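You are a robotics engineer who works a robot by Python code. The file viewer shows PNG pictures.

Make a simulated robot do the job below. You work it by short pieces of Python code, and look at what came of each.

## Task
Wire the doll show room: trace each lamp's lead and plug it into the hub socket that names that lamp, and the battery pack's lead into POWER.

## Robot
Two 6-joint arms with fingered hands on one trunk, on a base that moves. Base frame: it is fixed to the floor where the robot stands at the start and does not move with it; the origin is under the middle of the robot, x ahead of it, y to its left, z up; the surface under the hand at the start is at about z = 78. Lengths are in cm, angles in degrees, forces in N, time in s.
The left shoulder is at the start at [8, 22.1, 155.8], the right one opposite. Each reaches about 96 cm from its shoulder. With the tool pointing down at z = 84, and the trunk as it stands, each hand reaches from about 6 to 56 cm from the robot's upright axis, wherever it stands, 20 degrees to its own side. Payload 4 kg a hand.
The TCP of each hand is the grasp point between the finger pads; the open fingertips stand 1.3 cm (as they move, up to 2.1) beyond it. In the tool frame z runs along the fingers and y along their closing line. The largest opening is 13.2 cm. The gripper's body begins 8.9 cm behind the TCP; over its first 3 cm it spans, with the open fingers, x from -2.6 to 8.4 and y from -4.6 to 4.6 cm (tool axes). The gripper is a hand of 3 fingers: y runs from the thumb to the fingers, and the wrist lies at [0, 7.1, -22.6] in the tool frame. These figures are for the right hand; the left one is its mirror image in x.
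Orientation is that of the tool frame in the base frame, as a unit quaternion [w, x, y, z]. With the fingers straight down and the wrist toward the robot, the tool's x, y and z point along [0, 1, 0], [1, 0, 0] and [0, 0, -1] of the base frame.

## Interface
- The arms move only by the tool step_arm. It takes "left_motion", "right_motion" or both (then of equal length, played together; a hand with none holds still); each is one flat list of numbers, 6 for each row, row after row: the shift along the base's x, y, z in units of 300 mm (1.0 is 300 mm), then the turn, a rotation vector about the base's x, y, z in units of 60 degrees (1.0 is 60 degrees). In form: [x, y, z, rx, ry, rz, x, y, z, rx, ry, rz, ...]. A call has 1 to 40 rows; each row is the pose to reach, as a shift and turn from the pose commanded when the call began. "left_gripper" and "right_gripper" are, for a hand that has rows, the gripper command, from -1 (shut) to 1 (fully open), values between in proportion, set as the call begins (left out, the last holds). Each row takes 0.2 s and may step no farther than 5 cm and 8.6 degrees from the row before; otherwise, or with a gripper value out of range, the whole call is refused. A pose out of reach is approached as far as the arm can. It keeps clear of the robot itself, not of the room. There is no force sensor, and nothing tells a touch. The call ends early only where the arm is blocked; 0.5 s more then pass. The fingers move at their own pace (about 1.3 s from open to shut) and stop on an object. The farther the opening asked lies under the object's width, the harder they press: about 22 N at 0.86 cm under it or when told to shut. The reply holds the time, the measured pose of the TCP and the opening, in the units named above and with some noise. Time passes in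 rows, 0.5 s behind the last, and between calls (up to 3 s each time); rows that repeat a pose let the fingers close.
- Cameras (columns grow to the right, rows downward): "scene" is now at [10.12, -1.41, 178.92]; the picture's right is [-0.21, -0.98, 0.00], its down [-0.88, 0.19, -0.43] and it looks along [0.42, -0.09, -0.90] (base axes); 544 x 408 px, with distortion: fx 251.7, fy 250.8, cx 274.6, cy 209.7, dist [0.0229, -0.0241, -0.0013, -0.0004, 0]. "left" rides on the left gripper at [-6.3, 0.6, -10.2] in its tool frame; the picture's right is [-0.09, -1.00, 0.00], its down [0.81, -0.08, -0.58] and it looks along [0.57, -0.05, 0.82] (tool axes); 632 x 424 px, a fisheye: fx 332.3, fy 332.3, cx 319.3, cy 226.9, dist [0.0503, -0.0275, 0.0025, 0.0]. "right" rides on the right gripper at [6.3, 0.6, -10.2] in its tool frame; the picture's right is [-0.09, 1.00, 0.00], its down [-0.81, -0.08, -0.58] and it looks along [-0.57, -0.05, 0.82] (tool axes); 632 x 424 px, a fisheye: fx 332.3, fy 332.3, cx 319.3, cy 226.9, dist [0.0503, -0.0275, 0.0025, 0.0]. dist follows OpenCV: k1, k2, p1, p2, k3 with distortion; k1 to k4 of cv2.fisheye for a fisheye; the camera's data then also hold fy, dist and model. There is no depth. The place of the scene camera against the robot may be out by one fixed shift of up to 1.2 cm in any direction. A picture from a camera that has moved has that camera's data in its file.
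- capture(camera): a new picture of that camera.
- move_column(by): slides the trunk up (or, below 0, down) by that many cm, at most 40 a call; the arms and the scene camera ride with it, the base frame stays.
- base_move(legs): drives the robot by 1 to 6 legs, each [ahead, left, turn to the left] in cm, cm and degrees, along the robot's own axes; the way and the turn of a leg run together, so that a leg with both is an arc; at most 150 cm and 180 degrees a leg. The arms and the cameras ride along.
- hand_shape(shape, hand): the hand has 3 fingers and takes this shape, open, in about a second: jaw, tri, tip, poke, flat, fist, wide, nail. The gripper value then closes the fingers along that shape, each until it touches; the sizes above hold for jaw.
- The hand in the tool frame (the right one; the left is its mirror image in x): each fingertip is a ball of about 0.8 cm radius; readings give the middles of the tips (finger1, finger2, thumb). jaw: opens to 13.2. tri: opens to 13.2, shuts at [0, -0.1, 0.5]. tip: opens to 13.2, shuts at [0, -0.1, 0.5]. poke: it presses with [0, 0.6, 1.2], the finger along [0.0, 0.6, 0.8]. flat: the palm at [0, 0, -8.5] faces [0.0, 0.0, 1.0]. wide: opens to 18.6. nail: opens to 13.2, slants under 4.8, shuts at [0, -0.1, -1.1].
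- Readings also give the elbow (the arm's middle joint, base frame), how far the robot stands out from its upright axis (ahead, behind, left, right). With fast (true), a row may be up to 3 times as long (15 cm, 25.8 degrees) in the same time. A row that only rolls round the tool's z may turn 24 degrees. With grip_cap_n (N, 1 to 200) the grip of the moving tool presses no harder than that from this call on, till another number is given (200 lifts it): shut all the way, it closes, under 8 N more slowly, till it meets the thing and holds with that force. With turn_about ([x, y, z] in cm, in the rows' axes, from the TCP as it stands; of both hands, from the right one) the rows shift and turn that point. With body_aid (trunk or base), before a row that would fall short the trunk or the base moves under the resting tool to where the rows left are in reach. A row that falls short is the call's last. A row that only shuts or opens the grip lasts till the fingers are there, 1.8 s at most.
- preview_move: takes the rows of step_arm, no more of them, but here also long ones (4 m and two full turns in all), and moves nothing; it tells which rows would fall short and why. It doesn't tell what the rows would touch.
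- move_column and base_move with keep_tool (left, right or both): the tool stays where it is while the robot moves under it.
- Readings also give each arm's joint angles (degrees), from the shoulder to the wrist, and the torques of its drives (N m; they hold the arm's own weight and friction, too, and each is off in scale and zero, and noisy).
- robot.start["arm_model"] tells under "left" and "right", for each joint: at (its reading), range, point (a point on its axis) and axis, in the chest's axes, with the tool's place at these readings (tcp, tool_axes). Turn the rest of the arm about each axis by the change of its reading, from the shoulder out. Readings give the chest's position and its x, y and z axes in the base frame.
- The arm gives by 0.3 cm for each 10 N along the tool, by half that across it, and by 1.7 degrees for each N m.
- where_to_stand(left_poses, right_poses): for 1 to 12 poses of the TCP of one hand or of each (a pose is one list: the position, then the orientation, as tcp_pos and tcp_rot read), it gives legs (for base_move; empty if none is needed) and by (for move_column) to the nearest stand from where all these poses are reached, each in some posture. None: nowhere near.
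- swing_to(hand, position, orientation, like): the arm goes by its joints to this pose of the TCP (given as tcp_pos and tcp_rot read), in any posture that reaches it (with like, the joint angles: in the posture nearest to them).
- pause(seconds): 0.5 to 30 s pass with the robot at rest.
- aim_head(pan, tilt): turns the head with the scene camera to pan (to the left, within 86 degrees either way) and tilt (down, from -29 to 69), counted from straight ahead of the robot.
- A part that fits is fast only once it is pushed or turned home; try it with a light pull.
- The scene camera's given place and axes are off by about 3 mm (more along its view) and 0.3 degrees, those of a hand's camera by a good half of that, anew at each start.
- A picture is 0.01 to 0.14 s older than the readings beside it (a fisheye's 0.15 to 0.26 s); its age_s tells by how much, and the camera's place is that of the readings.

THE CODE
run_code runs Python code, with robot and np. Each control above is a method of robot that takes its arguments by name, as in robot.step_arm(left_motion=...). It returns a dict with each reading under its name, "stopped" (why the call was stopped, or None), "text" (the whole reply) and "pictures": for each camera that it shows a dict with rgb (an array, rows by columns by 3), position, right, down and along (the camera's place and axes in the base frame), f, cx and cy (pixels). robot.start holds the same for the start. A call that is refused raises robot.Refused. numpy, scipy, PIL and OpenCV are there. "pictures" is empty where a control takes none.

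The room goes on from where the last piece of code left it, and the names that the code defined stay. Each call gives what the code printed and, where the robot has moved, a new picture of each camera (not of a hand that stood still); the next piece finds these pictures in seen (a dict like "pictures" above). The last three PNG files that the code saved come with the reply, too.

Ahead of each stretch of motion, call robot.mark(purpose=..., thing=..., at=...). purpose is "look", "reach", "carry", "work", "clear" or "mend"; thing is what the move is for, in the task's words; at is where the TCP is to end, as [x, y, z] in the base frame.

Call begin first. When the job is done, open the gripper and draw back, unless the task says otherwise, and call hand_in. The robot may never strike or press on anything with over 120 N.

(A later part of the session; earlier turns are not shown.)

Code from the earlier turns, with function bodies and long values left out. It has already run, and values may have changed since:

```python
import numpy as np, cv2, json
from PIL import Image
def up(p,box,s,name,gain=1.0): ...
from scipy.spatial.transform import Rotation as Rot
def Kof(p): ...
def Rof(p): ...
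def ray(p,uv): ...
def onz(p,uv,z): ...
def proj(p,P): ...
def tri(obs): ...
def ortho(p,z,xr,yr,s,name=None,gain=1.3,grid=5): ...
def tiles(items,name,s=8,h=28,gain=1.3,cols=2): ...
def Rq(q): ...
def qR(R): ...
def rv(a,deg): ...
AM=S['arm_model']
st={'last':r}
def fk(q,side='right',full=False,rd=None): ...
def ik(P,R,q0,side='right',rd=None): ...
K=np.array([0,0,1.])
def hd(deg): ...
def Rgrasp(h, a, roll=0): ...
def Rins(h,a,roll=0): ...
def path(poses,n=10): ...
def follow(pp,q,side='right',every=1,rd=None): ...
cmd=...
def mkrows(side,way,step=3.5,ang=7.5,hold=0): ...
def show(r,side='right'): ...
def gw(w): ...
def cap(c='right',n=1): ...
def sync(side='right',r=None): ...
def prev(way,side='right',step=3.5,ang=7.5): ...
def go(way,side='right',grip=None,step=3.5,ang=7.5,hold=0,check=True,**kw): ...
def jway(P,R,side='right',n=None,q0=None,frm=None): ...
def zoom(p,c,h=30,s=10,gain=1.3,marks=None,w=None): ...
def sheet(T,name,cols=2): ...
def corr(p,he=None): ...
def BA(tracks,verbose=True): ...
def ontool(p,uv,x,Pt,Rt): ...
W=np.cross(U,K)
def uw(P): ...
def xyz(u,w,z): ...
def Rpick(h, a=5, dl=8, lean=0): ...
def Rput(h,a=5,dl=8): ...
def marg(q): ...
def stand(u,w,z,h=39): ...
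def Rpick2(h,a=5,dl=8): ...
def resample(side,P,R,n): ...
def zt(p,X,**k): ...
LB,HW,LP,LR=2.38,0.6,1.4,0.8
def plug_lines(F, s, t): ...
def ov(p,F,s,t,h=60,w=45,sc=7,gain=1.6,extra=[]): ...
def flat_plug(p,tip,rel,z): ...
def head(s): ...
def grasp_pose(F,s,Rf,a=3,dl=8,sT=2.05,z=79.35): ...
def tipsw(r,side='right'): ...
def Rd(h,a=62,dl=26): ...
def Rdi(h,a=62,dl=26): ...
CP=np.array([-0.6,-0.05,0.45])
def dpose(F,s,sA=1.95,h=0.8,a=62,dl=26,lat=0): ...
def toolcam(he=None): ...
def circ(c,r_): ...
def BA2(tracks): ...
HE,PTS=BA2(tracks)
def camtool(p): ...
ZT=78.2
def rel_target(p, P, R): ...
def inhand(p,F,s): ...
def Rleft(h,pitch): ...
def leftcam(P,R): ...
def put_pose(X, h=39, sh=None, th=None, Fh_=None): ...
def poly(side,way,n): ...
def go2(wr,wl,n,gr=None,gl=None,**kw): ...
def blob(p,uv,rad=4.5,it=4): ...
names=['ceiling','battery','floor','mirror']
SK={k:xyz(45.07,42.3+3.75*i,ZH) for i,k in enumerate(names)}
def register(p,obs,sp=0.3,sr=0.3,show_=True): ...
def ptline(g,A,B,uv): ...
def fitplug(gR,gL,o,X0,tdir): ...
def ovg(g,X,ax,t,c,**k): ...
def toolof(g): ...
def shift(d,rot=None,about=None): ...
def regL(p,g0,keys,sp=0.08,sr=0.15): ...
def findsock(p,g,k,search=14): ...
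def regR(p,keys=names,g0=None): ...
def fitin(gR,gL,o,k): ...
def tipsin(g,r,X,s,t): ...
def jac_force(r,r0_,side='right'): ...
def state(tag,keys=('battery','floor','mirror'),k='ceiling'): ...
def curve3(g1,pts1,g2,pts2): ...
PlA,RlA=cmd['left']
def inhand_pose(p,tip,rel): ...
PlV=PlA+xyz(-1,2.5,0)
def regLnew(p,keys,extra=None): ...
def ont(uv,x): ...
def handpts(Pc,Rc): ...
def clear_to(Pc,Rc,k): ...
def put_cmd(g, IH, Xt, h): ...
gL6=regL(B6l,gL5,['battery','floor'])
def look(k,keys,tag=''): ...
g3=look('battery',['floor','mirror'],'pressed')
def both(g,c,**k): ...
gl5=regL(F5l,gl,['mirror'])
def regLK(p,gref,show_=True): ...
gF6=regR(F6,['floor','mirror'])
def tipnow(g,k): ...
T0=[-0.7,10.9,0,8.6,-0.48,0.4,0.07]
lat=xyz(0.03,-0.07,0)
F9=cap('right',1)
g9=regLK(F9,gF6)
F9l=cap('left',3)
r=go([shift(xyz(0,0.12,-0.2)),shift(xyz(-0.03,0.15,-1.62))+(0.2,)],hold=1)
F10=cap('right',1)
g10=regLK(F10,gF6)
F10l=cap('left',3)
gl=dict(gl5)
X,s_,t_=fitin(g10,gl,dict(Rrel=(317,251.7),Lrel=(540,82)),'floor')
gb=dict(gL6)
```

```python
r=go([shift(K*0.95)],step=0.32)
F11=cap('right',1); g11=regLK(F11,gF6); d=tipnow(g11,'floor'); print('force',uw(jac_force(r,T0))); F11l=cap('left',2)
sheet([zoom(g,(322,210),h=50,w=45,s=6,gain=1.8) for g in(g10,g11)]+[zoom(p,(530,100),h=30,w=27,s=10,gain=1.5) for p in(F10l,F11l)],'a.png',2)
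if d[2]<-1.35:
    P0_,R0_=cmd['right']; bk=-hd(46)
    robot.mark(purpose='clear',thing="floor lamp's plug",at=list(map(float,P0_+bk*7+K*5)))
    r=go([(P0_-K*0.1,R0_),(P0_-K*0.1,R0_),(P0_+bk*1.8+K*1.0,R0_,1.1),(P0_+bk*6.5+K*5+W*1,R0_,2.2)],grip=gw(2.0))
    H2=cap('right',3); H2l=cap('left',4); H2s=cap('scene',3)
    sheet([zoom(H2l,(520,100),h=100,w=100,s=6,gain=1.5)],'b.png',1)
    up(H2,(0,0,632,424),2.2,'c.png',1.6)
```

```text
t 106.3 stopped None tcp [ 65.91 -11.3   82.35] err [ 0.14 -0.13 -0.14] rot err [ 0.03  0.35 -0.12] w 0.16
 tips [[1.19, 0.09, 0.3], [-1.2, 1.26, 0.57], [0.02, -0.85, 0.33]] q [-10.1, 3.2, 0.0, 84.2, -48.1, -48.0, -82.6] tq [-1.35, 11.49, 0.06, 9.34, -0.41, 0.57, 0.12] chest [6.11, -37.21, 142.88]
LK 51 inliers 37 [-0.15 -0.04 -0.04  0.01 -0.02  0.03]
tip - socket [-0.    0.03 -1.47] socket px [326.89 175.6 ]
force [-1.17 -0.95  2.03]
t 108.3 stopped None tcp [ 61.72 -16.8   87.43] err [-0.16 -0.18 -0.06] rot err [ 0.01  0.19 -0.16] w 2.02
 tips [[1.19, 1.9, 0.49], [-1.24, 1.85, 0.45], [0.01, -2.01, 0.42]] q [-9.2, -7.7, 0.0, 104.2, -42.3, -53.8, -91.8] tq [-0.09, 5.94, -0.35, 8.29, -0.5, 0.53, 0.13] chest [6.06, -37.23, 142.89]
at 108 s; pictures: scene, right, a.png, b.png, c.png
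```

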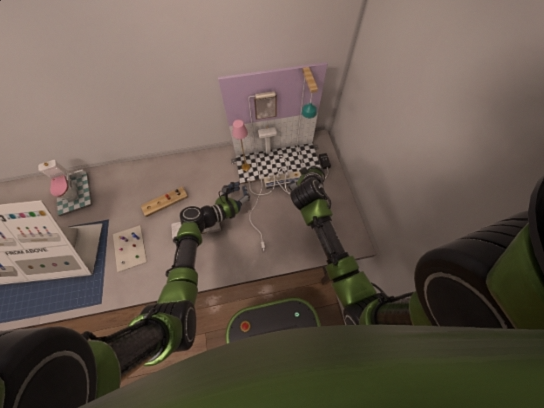

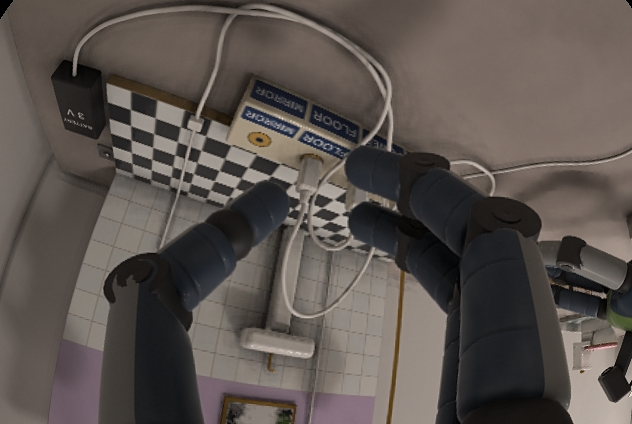

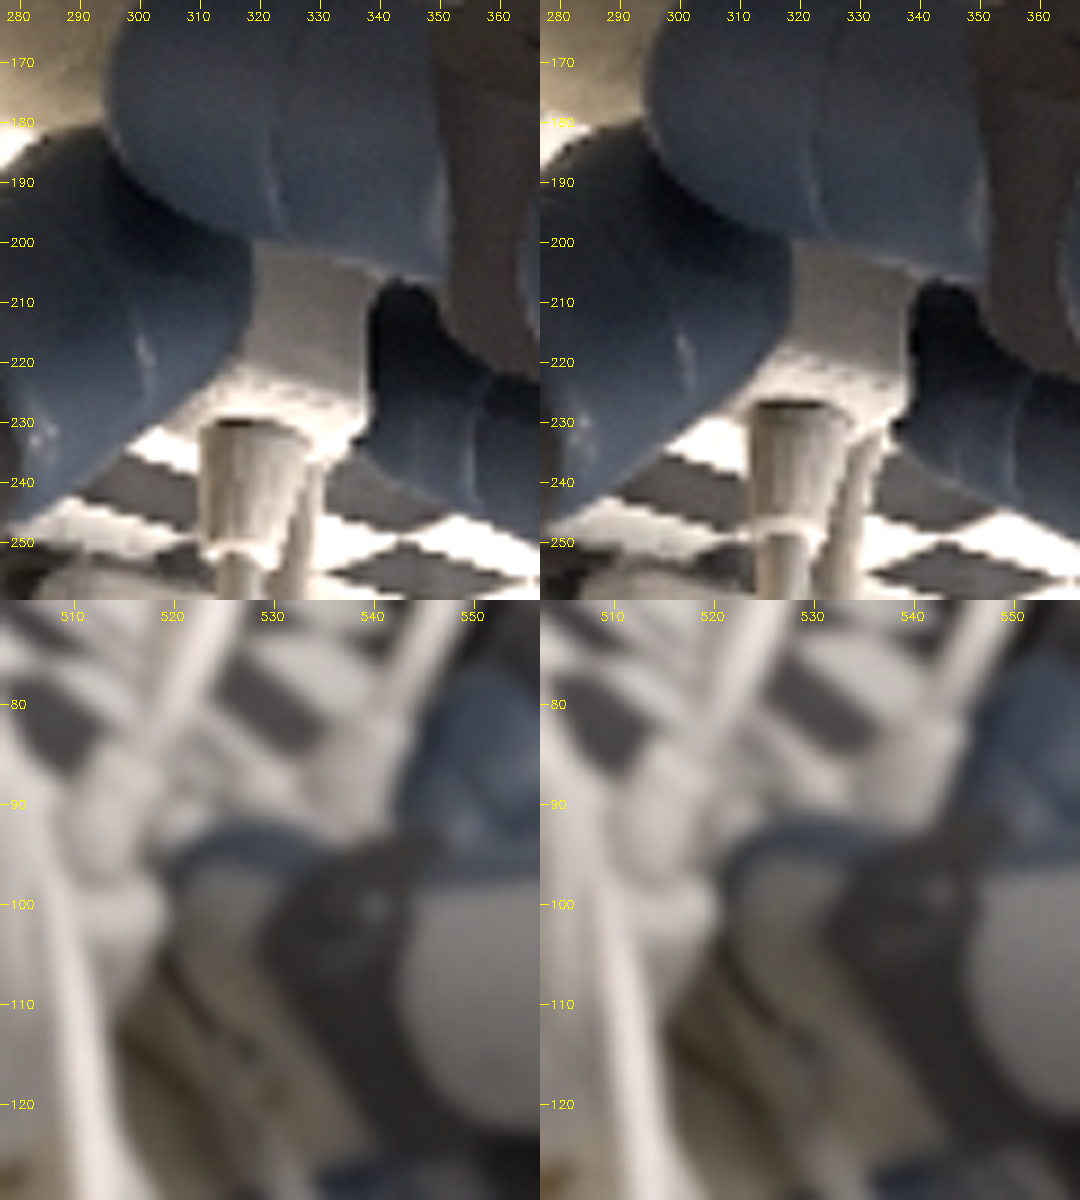

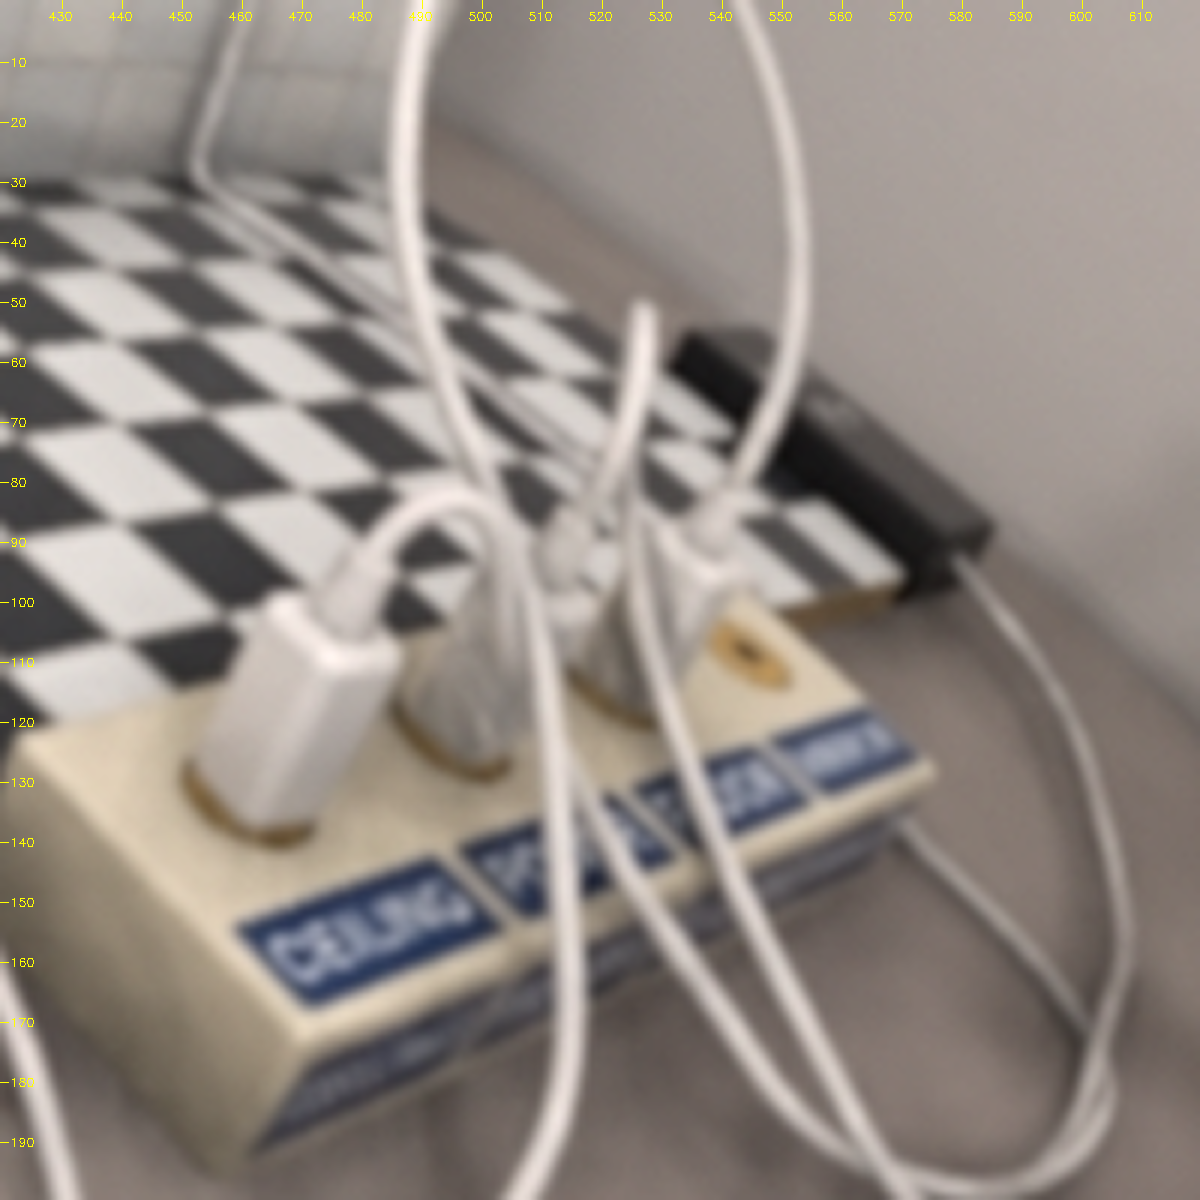

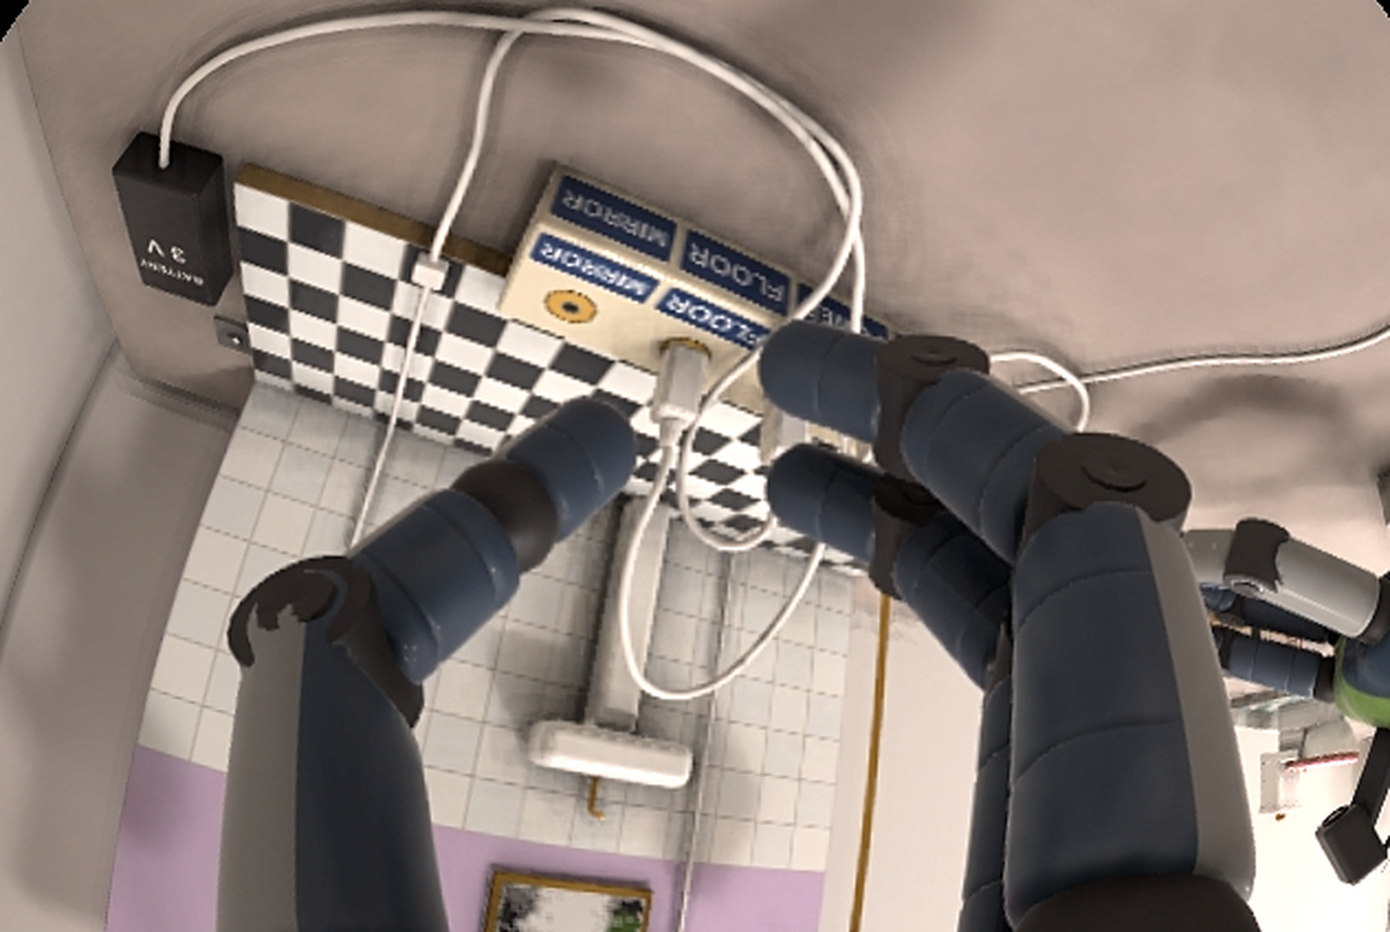

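```python
ps=cap('scene',3); pl=cap('left',2); pr=cap('right',2)
Image.fromarray(ps['rgb']).resize((1632,1224),Image.LANCZOS).save('a.png')
Image.fromarray(pl['rgb']).resize((1264,848),Image.LANCZOS).save('b.png')
Image.fromarray(pr['rgb']).resize((1264,848),Image.LANCZOS).save('c.png')
print(PlV,PlA,CP)
r=st['last']; print({k:v for k,v in r.items() if k not in('pictures','text')})
```

```text
[51.76  2.58 82.84] [50.96  5.15 82.84] [-0.6  -0.05  0.45]
{'stopped': None, 'time': 108.3, 'left_tcp_pos': [51.85, 2.69, 82.86], 'left_tcp_rot': [0.557, -0.066, 0.827, 0.045], 'left_grip_width': 0.89, 'left_shape': 'jaw', 'left_fingertips': [[-1.23, 1.24, 0.61], [1.19, 1.2, 0.47], [0.05, -1.41, 0.42]], 'left_joint angles': [-5.4, 5.2, 0.0, 66.3, 80.1, -63.4, 1.7], 'left_joint torques': [-0.51, 7.96, 0.27, 8.77, 0.48, -0.16, -0.25], 'left_elbow': [4.08, -11.12, 105.81], 'right_tcp_pos': [61.72, -16.8, 87.43], 'right_tcp_rot': [0.267, -0.58, 0.765, 0.082], 'right_grip_width': 2.02, 'right_shape': 'tip', 'right_fingertips': [[1.19, 1.9, 0.49], [-1.24, 1.85, 0.45], [0.01, -2.01, 0.42]], 'right_joint angles': [-9.2, -7.7, 0.0, 104.2, -42.3, -53.8, -91.8], 'right_joint torques': [-0.09, 5.94, -0.35, 8.29, -0.5, 0.53, 0.13], 'right_elbow': [25.29, -50.37, 105.38], "right joints allow a turn about the tool's z of": [290.0, -40.0], 'trunk travel left (down, up)': [-68.1, 15.9], 'robot x, y, heading': [6.24, -37.24, 39.4], 'stands out': [63.4, 29.0, 29.9, 30.3], 'chest position': [6.06, -37.23, 142.89], 'chest axes': [[0.773, 0.6344, -0.0017], [-0.6344, 0.773, 0.0001], [0.0014, 0.001, 1.0]], 'head pan, tilt': [-12.1, 64.0]}
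at 108 s; pictures: a.png, b.png, c.png
```

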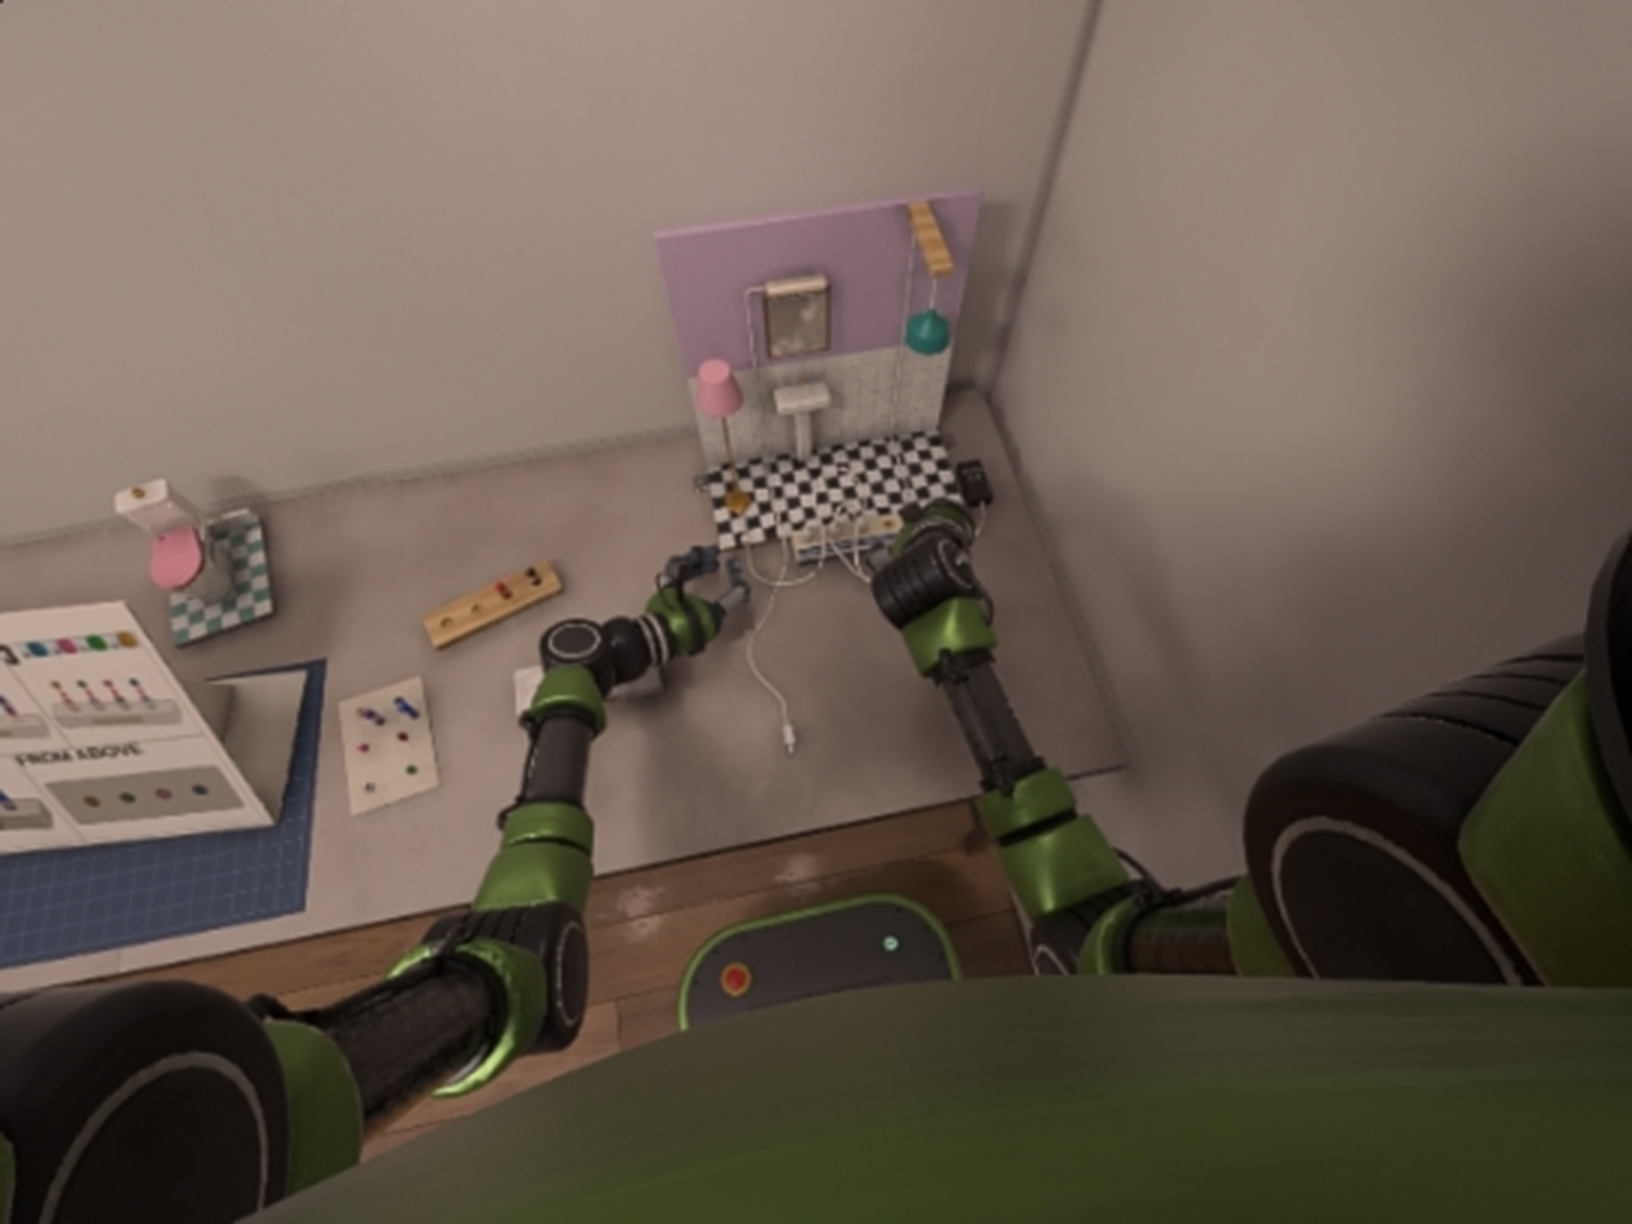

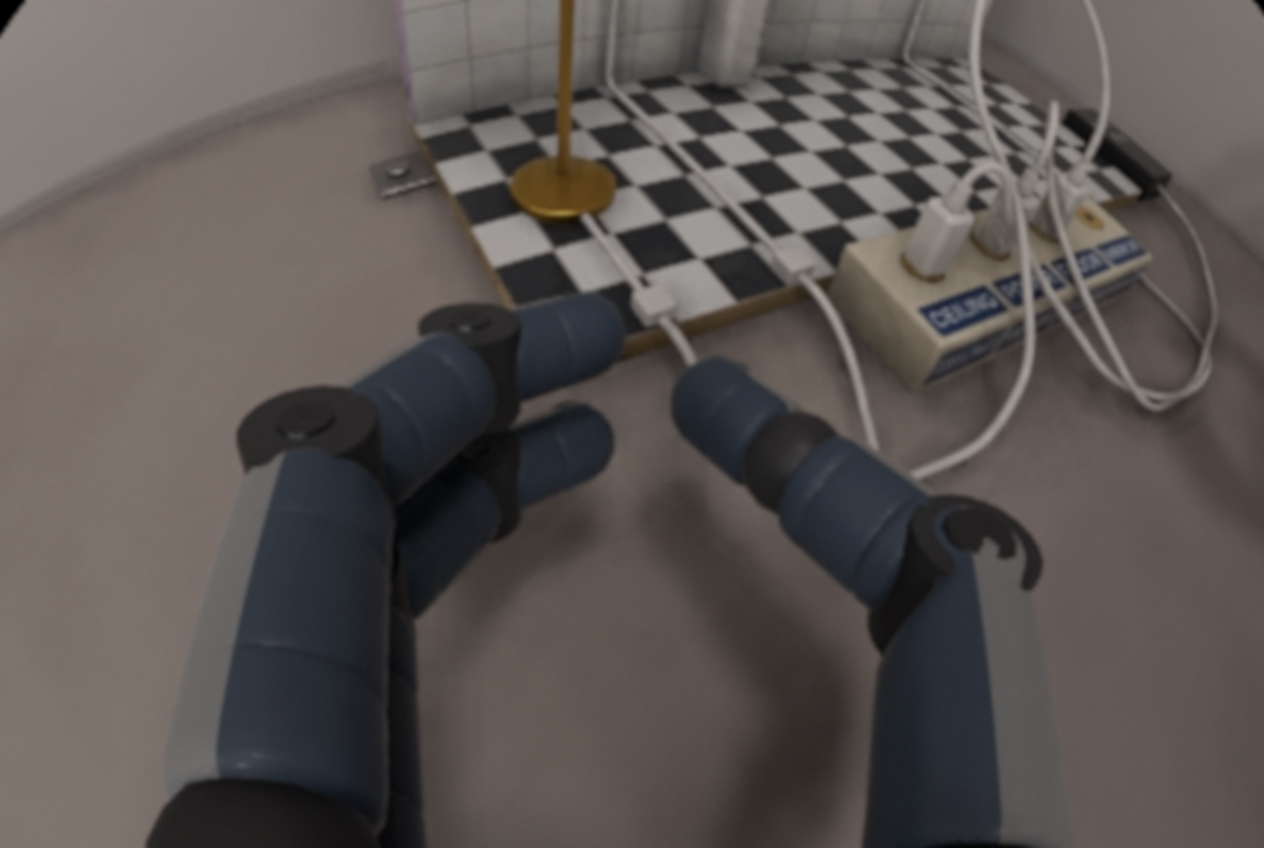

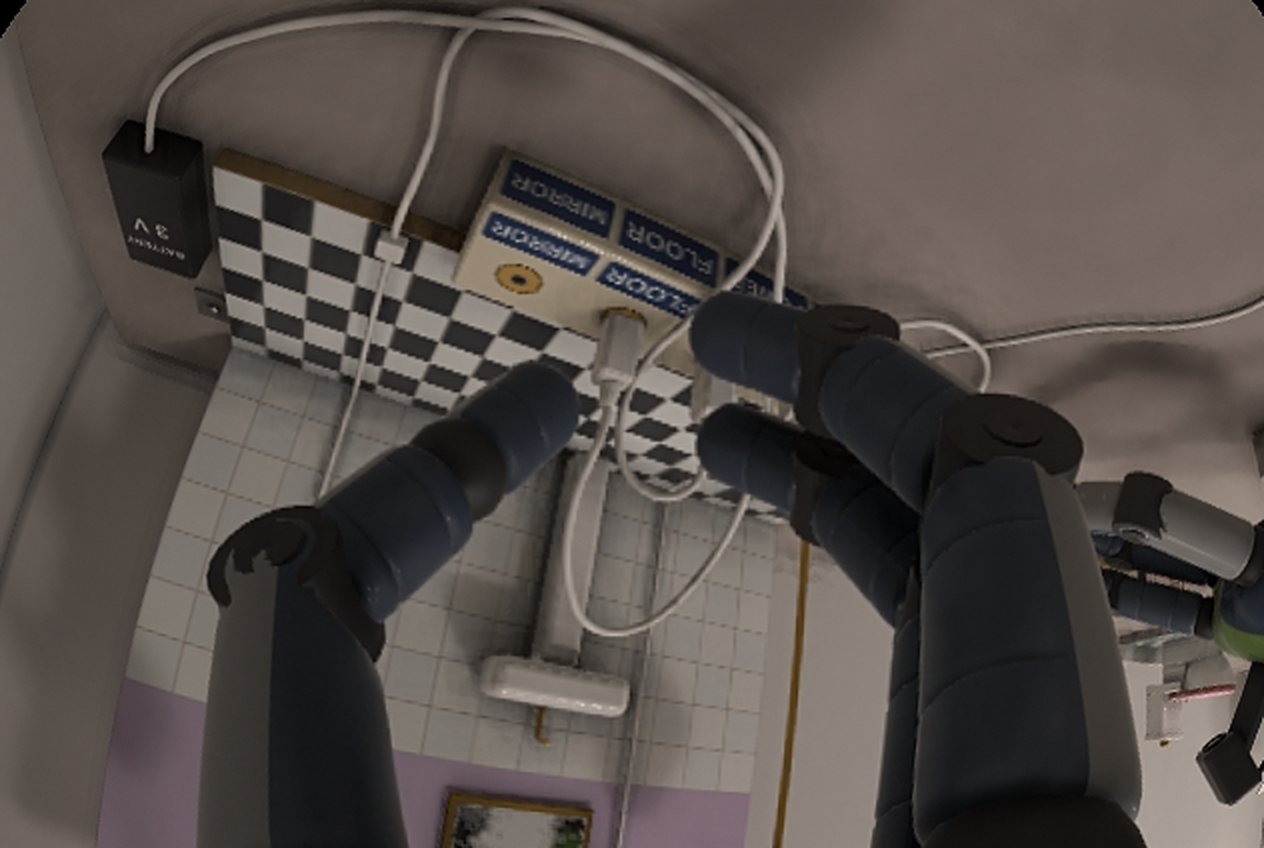

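```python
sheet([zoom(ps,(262,238),h=25,w=25,s=16,gain=1.3)],'a.png',1)
s1=hd(33); F1=PTS['p1tip']+s1*LP; F1[2]=ZT+0.58
print(uw(F1))
q0=st['last']['right_joint angles']
for a_,dl_ in[(60,30),(60,26),(58,30),(55,30),(60,34),(56,26)]:
    for h_ in(3.0,0.72):
        P,R=dpose(F1,s1,h=h_,a=a_,dl=dl_)
        best=min([ik(P,R,q) for q in[q0,[0,0,0,90,0,60,0],[0,0,0,60,0,-60,90],[0,0,0,60,0,-60,-90],[0,0,0,60,90,-60,0],[0,0,0,60,-90,-60,0]]],key=lambda x:x[1])
        print(a_,dl_,h_,best[0].round(1),round(best[1],2),'wrist',uw(P+R@[0,7.1,-22.6]))
print(AM['right']['range'])
```

```text
[17.85 34.92 78.78]
60 30 3.0 [ -25.3   39.     0.    21.8  -12.7 -107.9 -105.7] 0.0 wrist [38.22 31.14 96.27]
60 30 0.72 [ -25.3   42.3    0.    12.1  -12.3 -100.6 -103.8] 0.98 wrist [38.22 31.14 93.99]
60 26 3.0 [ -25.4   43.6    0.    12.1  -12.9 -105.2 -101.4] 0.17 wrist [38.46 30.89 95.91]
60 26 0.72 [ -25.4   42.3    0.    12.1  -12.8 -102.7 -100.6] 1.36 wrist [38.46 30.89 93.63]
58 30 3.0 [ -25.6   34.6    0.    31.3  -13.6 -111.4 -105.8] 0.0 wrist [37.69 31.08 96.89]
58 30 0.72 [ -25.6   42.4    0.    12.1  -12.8  -99.9 -102.9] 0.39 wrist [37.69 31.08 94.61]
55 30 3.0 [ -26.    30.7    0.    40.   -14.7 -113.8 -105.3] 0.0 wrist [36.85 30.99 97.78]
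55 30 0.72 [ -26.1   35.3    0.    27.3  -14.  -105.9 -103.1] 0.0 wrist [36.85 30.99 95.5 ]
60 34 3.0 [ -25.1   35.9    0.    28.5  -12.3 -108.9 -109.5] 0.0 wrist [37.99 31.41 96.62]
60 34 0.72 [ -25.1   42.4    0.    12.1  -11.8  -98.5 -107.1] 0.61 wrist [37.99 31.41 94.34]
56 26 3.0 [ -26.    33.6    0.    33.6  -14.7 -113.7 -102. ] 0.0 wrist [37.39 30.78 97.13]
56 26 0.72 [ -26.    42.5    0.    12.1  -13.7 -101.3  -98.7] 0.18 wrist [37.39 30.78 94.85]
[[-107.0, 107.0], [-66.0, 124.0], [0.0, 0.0], [2.0, 147.0], [-164.0, 164.0], [-115.0, 115.0], [-172.0, 172.0]]
at 108 s; pictures: a.png
```

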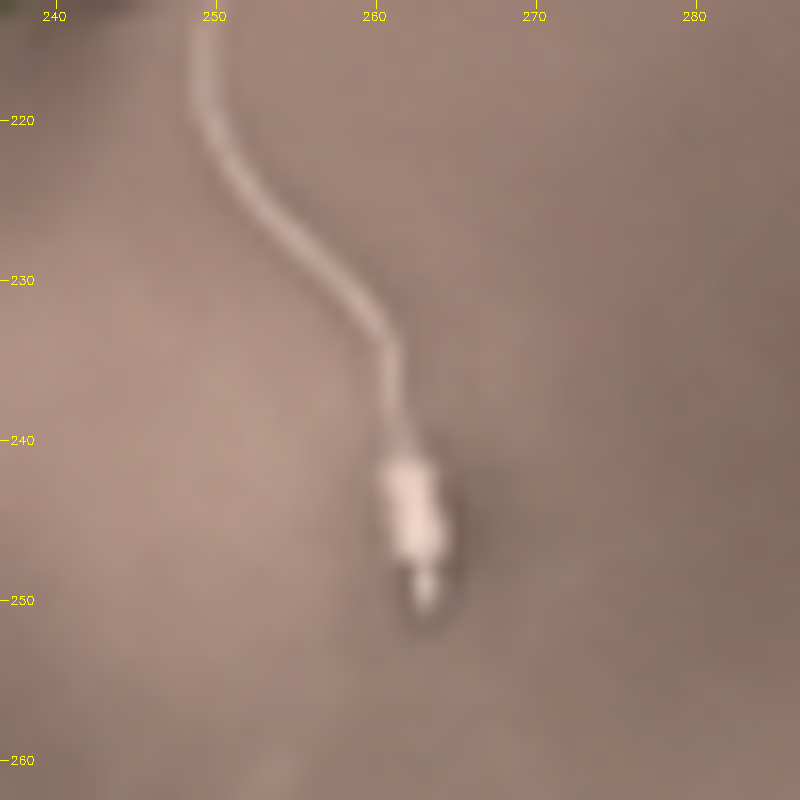

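```python
A_=56; DL=30
Pp,Rp=dpose(F1,s1,h=2.7,a=A_,dl=DL)
P0,R0=cmd['right']
Rm=Rot.from_rotvec(Rot.from_matrix(Rp@R0.T).as_rotvec()*0.6).as_matrix()@R0
Pm=P0+(Pp-P0)*0.6+K*1.0
PlC=PlV+xyz(-1,-14,6)
print(uw(P0),uw(Pm),uw(Pp),uw(PlC),np.degrees(Rot.from_matrix(Rp@R0.T).magnitude()))
wr=[(Pm,Rm),(Pp,Rp)]; wl=[(PlC,RlA)]
n=13
rr,_=mkrows('right',poly('right',wr,n),step=4.95,ang=8.55); rl,_=mkrows('left',poly('left',wl,n),step=4.95,ang=8.55)
print(len(rr),len(rl))
print(robot.preview_move(left_motion=[float(x) for x in np.ravel(rl)],right_motion=[float(x) for x in np.ravel(rr)])['text'])
q=np.array(q0,float)
for (P,R),(Pl_,Rl_) in zip(poly('right',wr,n),poly('left',wl,n)):
    q,e=ik(P,R,q)
    print(q.round(0),round(e,2),'tcp',uw(P).round(0),'wrist',uw(P+R@[0,7.1,-22.6]).round(0),'cam',uw(P+R@[6.3,.6,-10.2]).round(0),'Ltcp',uw(Pl_).round(0),'Lcam',uw(Pl_+Rl_@[-6.3,.6,-10.2]).round(0))
prev(wr+[dpose(F1,s1,sA=1.88,h=0.6,a=A_,dl=DL)])
```

```text
[37.63 51.86 87.49] [26.95 41.98 84.96] [19.83 35.39 81.6 ] [40.85 16.57 88.84] 88.48300247087498
13 13
every row is in reach
left fingertips at the last pose, as now bent (base frame): [[43.0, 14.2, 89.7], [42.1, 14.1, 87.5], [42.9, 11.6, 88.6]]
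right fingertips at the last pose, as now bent (base frame): [[35.9, -15.1, 82.9], [36.2, -13.5, 81.2], [38.8, -16.4, 80.5]]
[-11.  -5.   0. 104. -39. -62. -96.] 0.0 tcp [36. 51. 87.] wrist [ 23.  48. 107.] cam [27. 55. 94.] Ltcp [42. 29. 83.] Lcam [36. 25. 93.]
[ -13.   -3.    0.  103.  -37.  -70. -100.] 0.0 tcp [35. 49. 87.] wrist [ 24.  46. 108.] cam [27. 53. 94.] Ltcp [42. 28. 84.] Lcam [36. 24. 93.]
[ -15.   -1.    0.  102.  -36.  -78. -102.] 0.0 tcp [34. 48. 87.] wrist [ 25.  45. 108.] cam [26. 52. 95.] Ltcp [42. 27. 84.] Lcam [36. 23. 94.]
[ -17.    2.    0.  100.  -34.  -85. -105.] 0.0 tcp [32. 47. 86.] wrist [ 27.  43. 109.] cam [26. 51. 96.] Ltcp [42. 26. 85.] Lcam [36. 22. 94.]
[ -18.    5.    0.   97.  -33.  -92. -106.] 0.0 tcp [31. 46. 86.] wrist [ 28.  42. 109.] cam [25. 49. 96.] Ltcp [41. 25. 85.] Lcam [36. 21. 95.]
[ -19.    7.    0.   93.  -31.  -98. -108.] 0.0 tcp [29. 44. 86.] wrist [ 29.  40. 109.] cam [25. 48. 96.] Ltcp [41. 24. 86.] Lcam [36. 20. 95.]
[ -20.   10.    0.   89.  -30. -103. -108.] 0.0 tcp [28. 43. 85.] wrist [ 31.  39. 108.] cam [25. 47. 96.] Ltcp [41. 23. 86.] Lcam [35. 19. 96.]
[ -21.   13.    0.   84.  -28. -107. -109.] 0.0 tcp [27. 42. 85.] wrist [ 32.  38. 107.] cam [25. 45. 96.] Ltcp [41. 22. 87.] Lcam [35. 18. 96.]
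[ -22.   16.    0.   77.  -26. -110. -109.] 0.0 tcp [25. 40. 84.] wrist [ 33.  36. 106.] cam [25. 44. 96.] Ltcp [41. 21. 87.] Lcam [35. 17. 97.]
[ -23.   19.    0.   70.  -24. -113. -108.] 0.0 tcp [24. 39. 84.] wrist [ 35.  35. 104.] cam [25. 42. 95.] Ltcp [41. 20. 87.] Lcam [35. 16. 97.]
[ -24.   22.    0.   61.  -21. -114. -108.] 0.0 tcp [23. 38. 83.] wrist [ 36.  34. 102.] cam [25. 41. 94.] Ltcp [41. 19. 88.] Lcam [35. 15. 98.]
[ -25.   26.    0.   51.  -18. -115. -107.] 0.0 tcp [21. 37. 82.] wrist [ 37.  32. 100.] cam [25. 40. 93.] Ltcp [41. 18. 88.] Lcam [35. 14. 98.]
[ -26.   32.    0.   36.  -14. -112. -105.] 0.0 tcp [20. 35. 82.] wrist [37. 31. 97.] cam [25. 39. 92.] Ltcp [41. 17. 89.] Lcam [35. 12. 98.]
14 every row is in reach
right fingertips at the last pose, as now bent (base frame): [[35.9, -15.1, 80.8], [36.2, -13.5, 79.1], [38.8, -16.5, 78.4]]
at 108 s; pictures: scene
```

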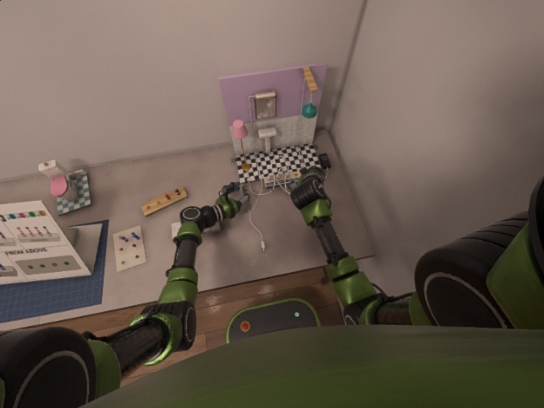

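```python
Pm=P0+(Pp-P0)*0.6-K*0.6
wr=[(Pm,Rm),(Pp,Rp)]
robot.mark(purpose='reach',thing="mirror lamp's plug",at=[float(x) for x in dpose(F1,s1,sA=1.88,h=0.72,a=A_,dl=DL)[0]])
r=go2(wr,wl,13)
p=cap('right',3)
sheet([ov(p,F1,s1,K,h=70,w=90,sc=7,gain=2)],'a.png',1)
```

```text
t 111.5 stopped None tcp [ 37.68 -14.93  81.61] err [0.   0.09 0.01] rot err [-0.15 -0.13  0.05] w 2.02
 tips [[1.19, 1.9, 0.49], [-1.24, 1.85, 0.45], [0.01, -2.01, 0.42]] q [-26.1, 30.8, 0.0, 39.0, -14.4, -113.6, -105.3] tq [0.04, 16.75, -0.27, 6.46, -0.04, -0.81, -0.07] chest [6.05, -37.06, 142.9]
t 111.5 stopped None tcp [42.38 12.88 88.87] err [0.21 0.05 0.03] rot err [0.04 0.02 0.17] w 0.89
 tips [[-1.23, 1.24, 0.61], [1.19, 1.2, 0.47], [0.05, -1.41, 0.42]] q [15.3, 2.2, 0.0, 80.5, 73.7, -85.7, 8.0] tq [-0.28, 6.55, -0.11, 8.98, 0.68, 0.0, -0.26] chest [6.05, -37.06, 142.9]
at 111 s; pictures: scene, right, left, a.png
```

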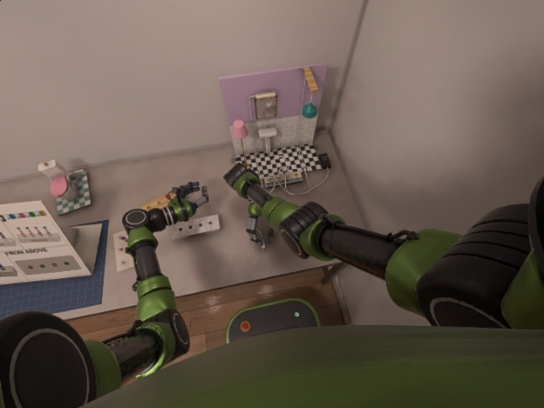

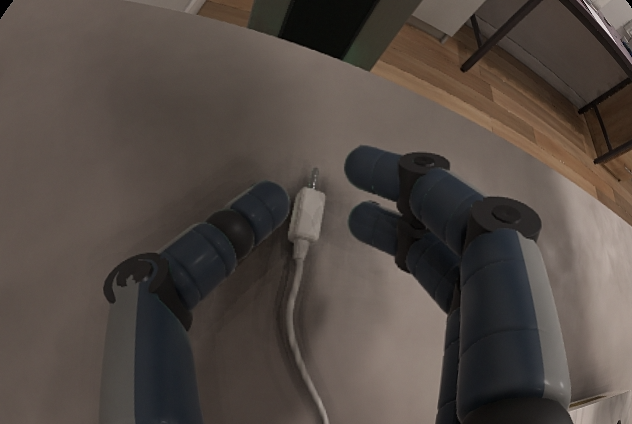

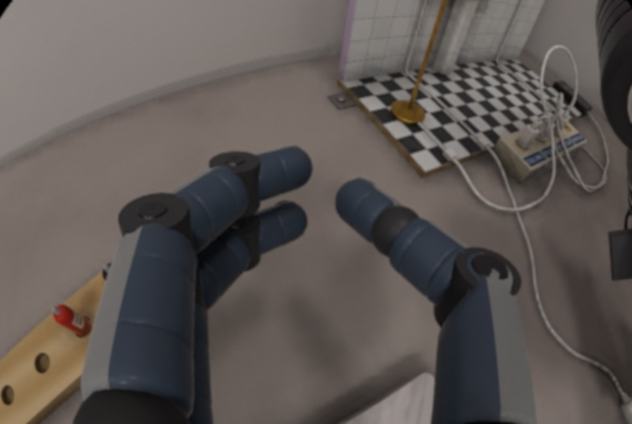

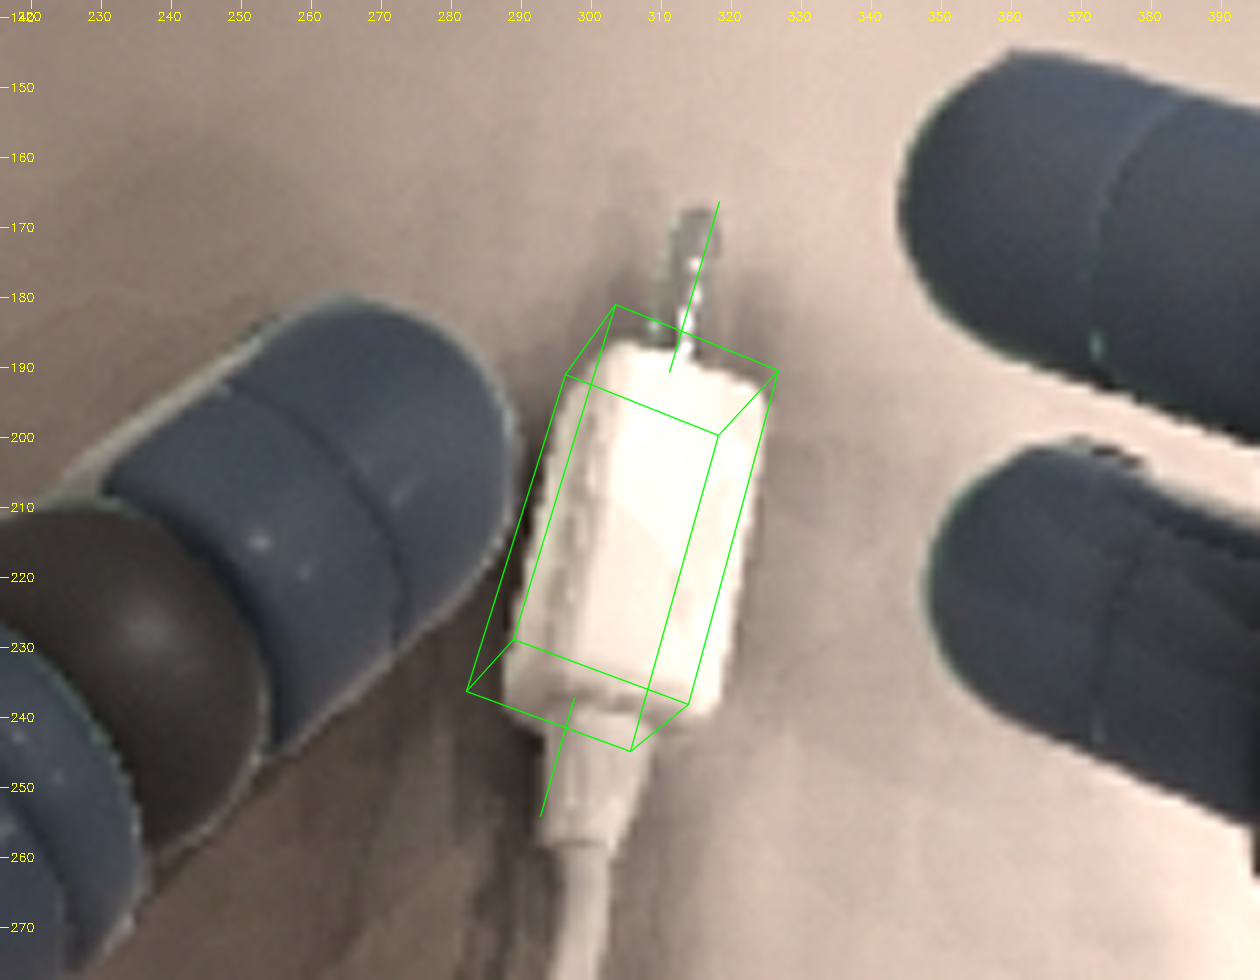

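```python
F,s=flat_plug(p,(315.3,168),(298.6,257.5),ZT+0.58)
sheet([ov(p,F,s,K,h=70,w=90,sc=7,gain=1.6)],'a.png',1)
inhand(p,F,s)
Pq,Rq_=rel_target(p,*dpose(F,s,sA=2.03,h=1.1,a=A_,dl=DL,lat=-0.05))
print(uw(Pq-cmd['right'][0]))
Pq2,Rq2=rel_target(p,*dpose(F,s,sA=1.88,h=0.72,a=A_,dl=DL,lat=-0.05))
prev([(Pq,Rq_,0.8),(Pq2,Rq2)])
print(ik(Pq,Rq_,r['right_joint angles']),ik(Pq2,Rq2,r['right_joint angles']))
```

```text
len 4.5 F [ 35.94 -15.84  78.78] heading 38.1
pinch at s 1.91 lat -0.11 h 2.82
[ 0.14 -0.06 -1.72]
4 every row is in reach
right fingertips at the last pose, as now bent (base frame): [[35.9, -15.2, 80.8], [36.1, -13.5, 79.1], [38.9, -16.3, 78.4]]
(array([ -27.36,   38.02,    0.  ,   22.22,  -15.83, -103.32, -106.29]), np.float64(4.3523544490260565e-11)) (array([ -27.44,   39.3 ,    0.  ,   18.92,  -15.65, -101.39, -105.66]), np.float64(9.586786849721003e-12))
at 111 s; pictures: scene, a.png
```

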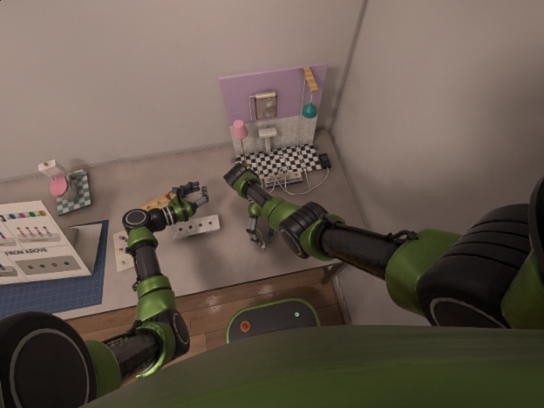

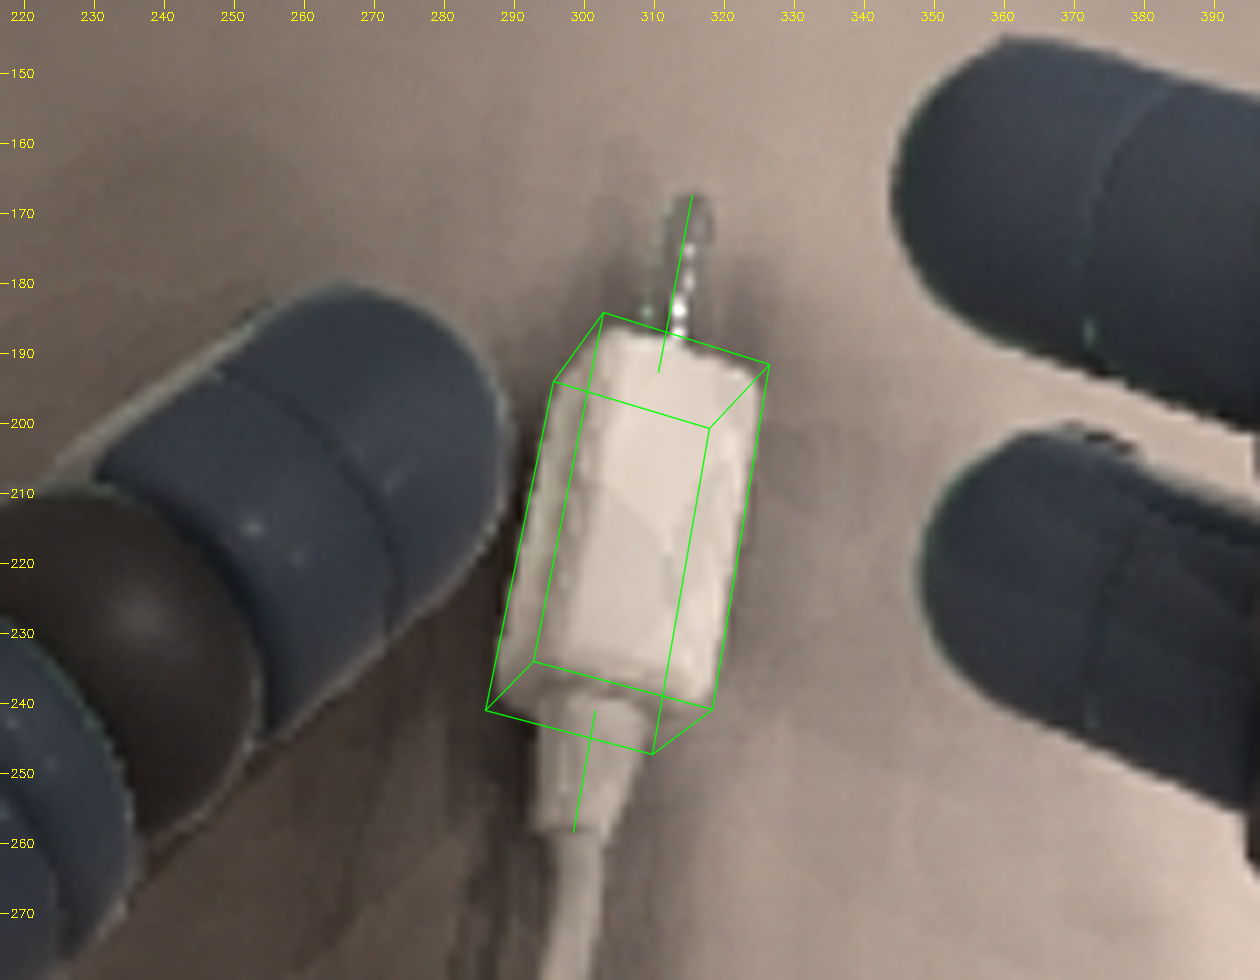

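```python
r=go([(Pq,Rq_,0.8)])
p=cap('right',3)
sheet([ov(p,F,s,K,h=70,w=90,sc=7,gain=1.8)],'a.png',1)
inhand(p,F,s)
```

```text
t 112.5 stopped None tcp [ 37.85 -14.81  79.95] err [0.1  0.08 0.07] rot err [-0.24 -0.14  0.18] w 2.02
 tips [[1.19, 1.9, 0.49], [-1.24, 1.85, 0.45], [0.05, -1.83, 0.4]] q [-27.6, 35.8, 0.0, 26.9, -16.1, -105.9, -106.7] tq [-1.13, 18.16, 0.19, 5.96, -0.04, 0.31, 0.26] chest [6.0, -37.09, 142.91]
pinch at s 1.96 lat -0.08 h 1.19
at 113 s; pictures: scene, right, a.png
```

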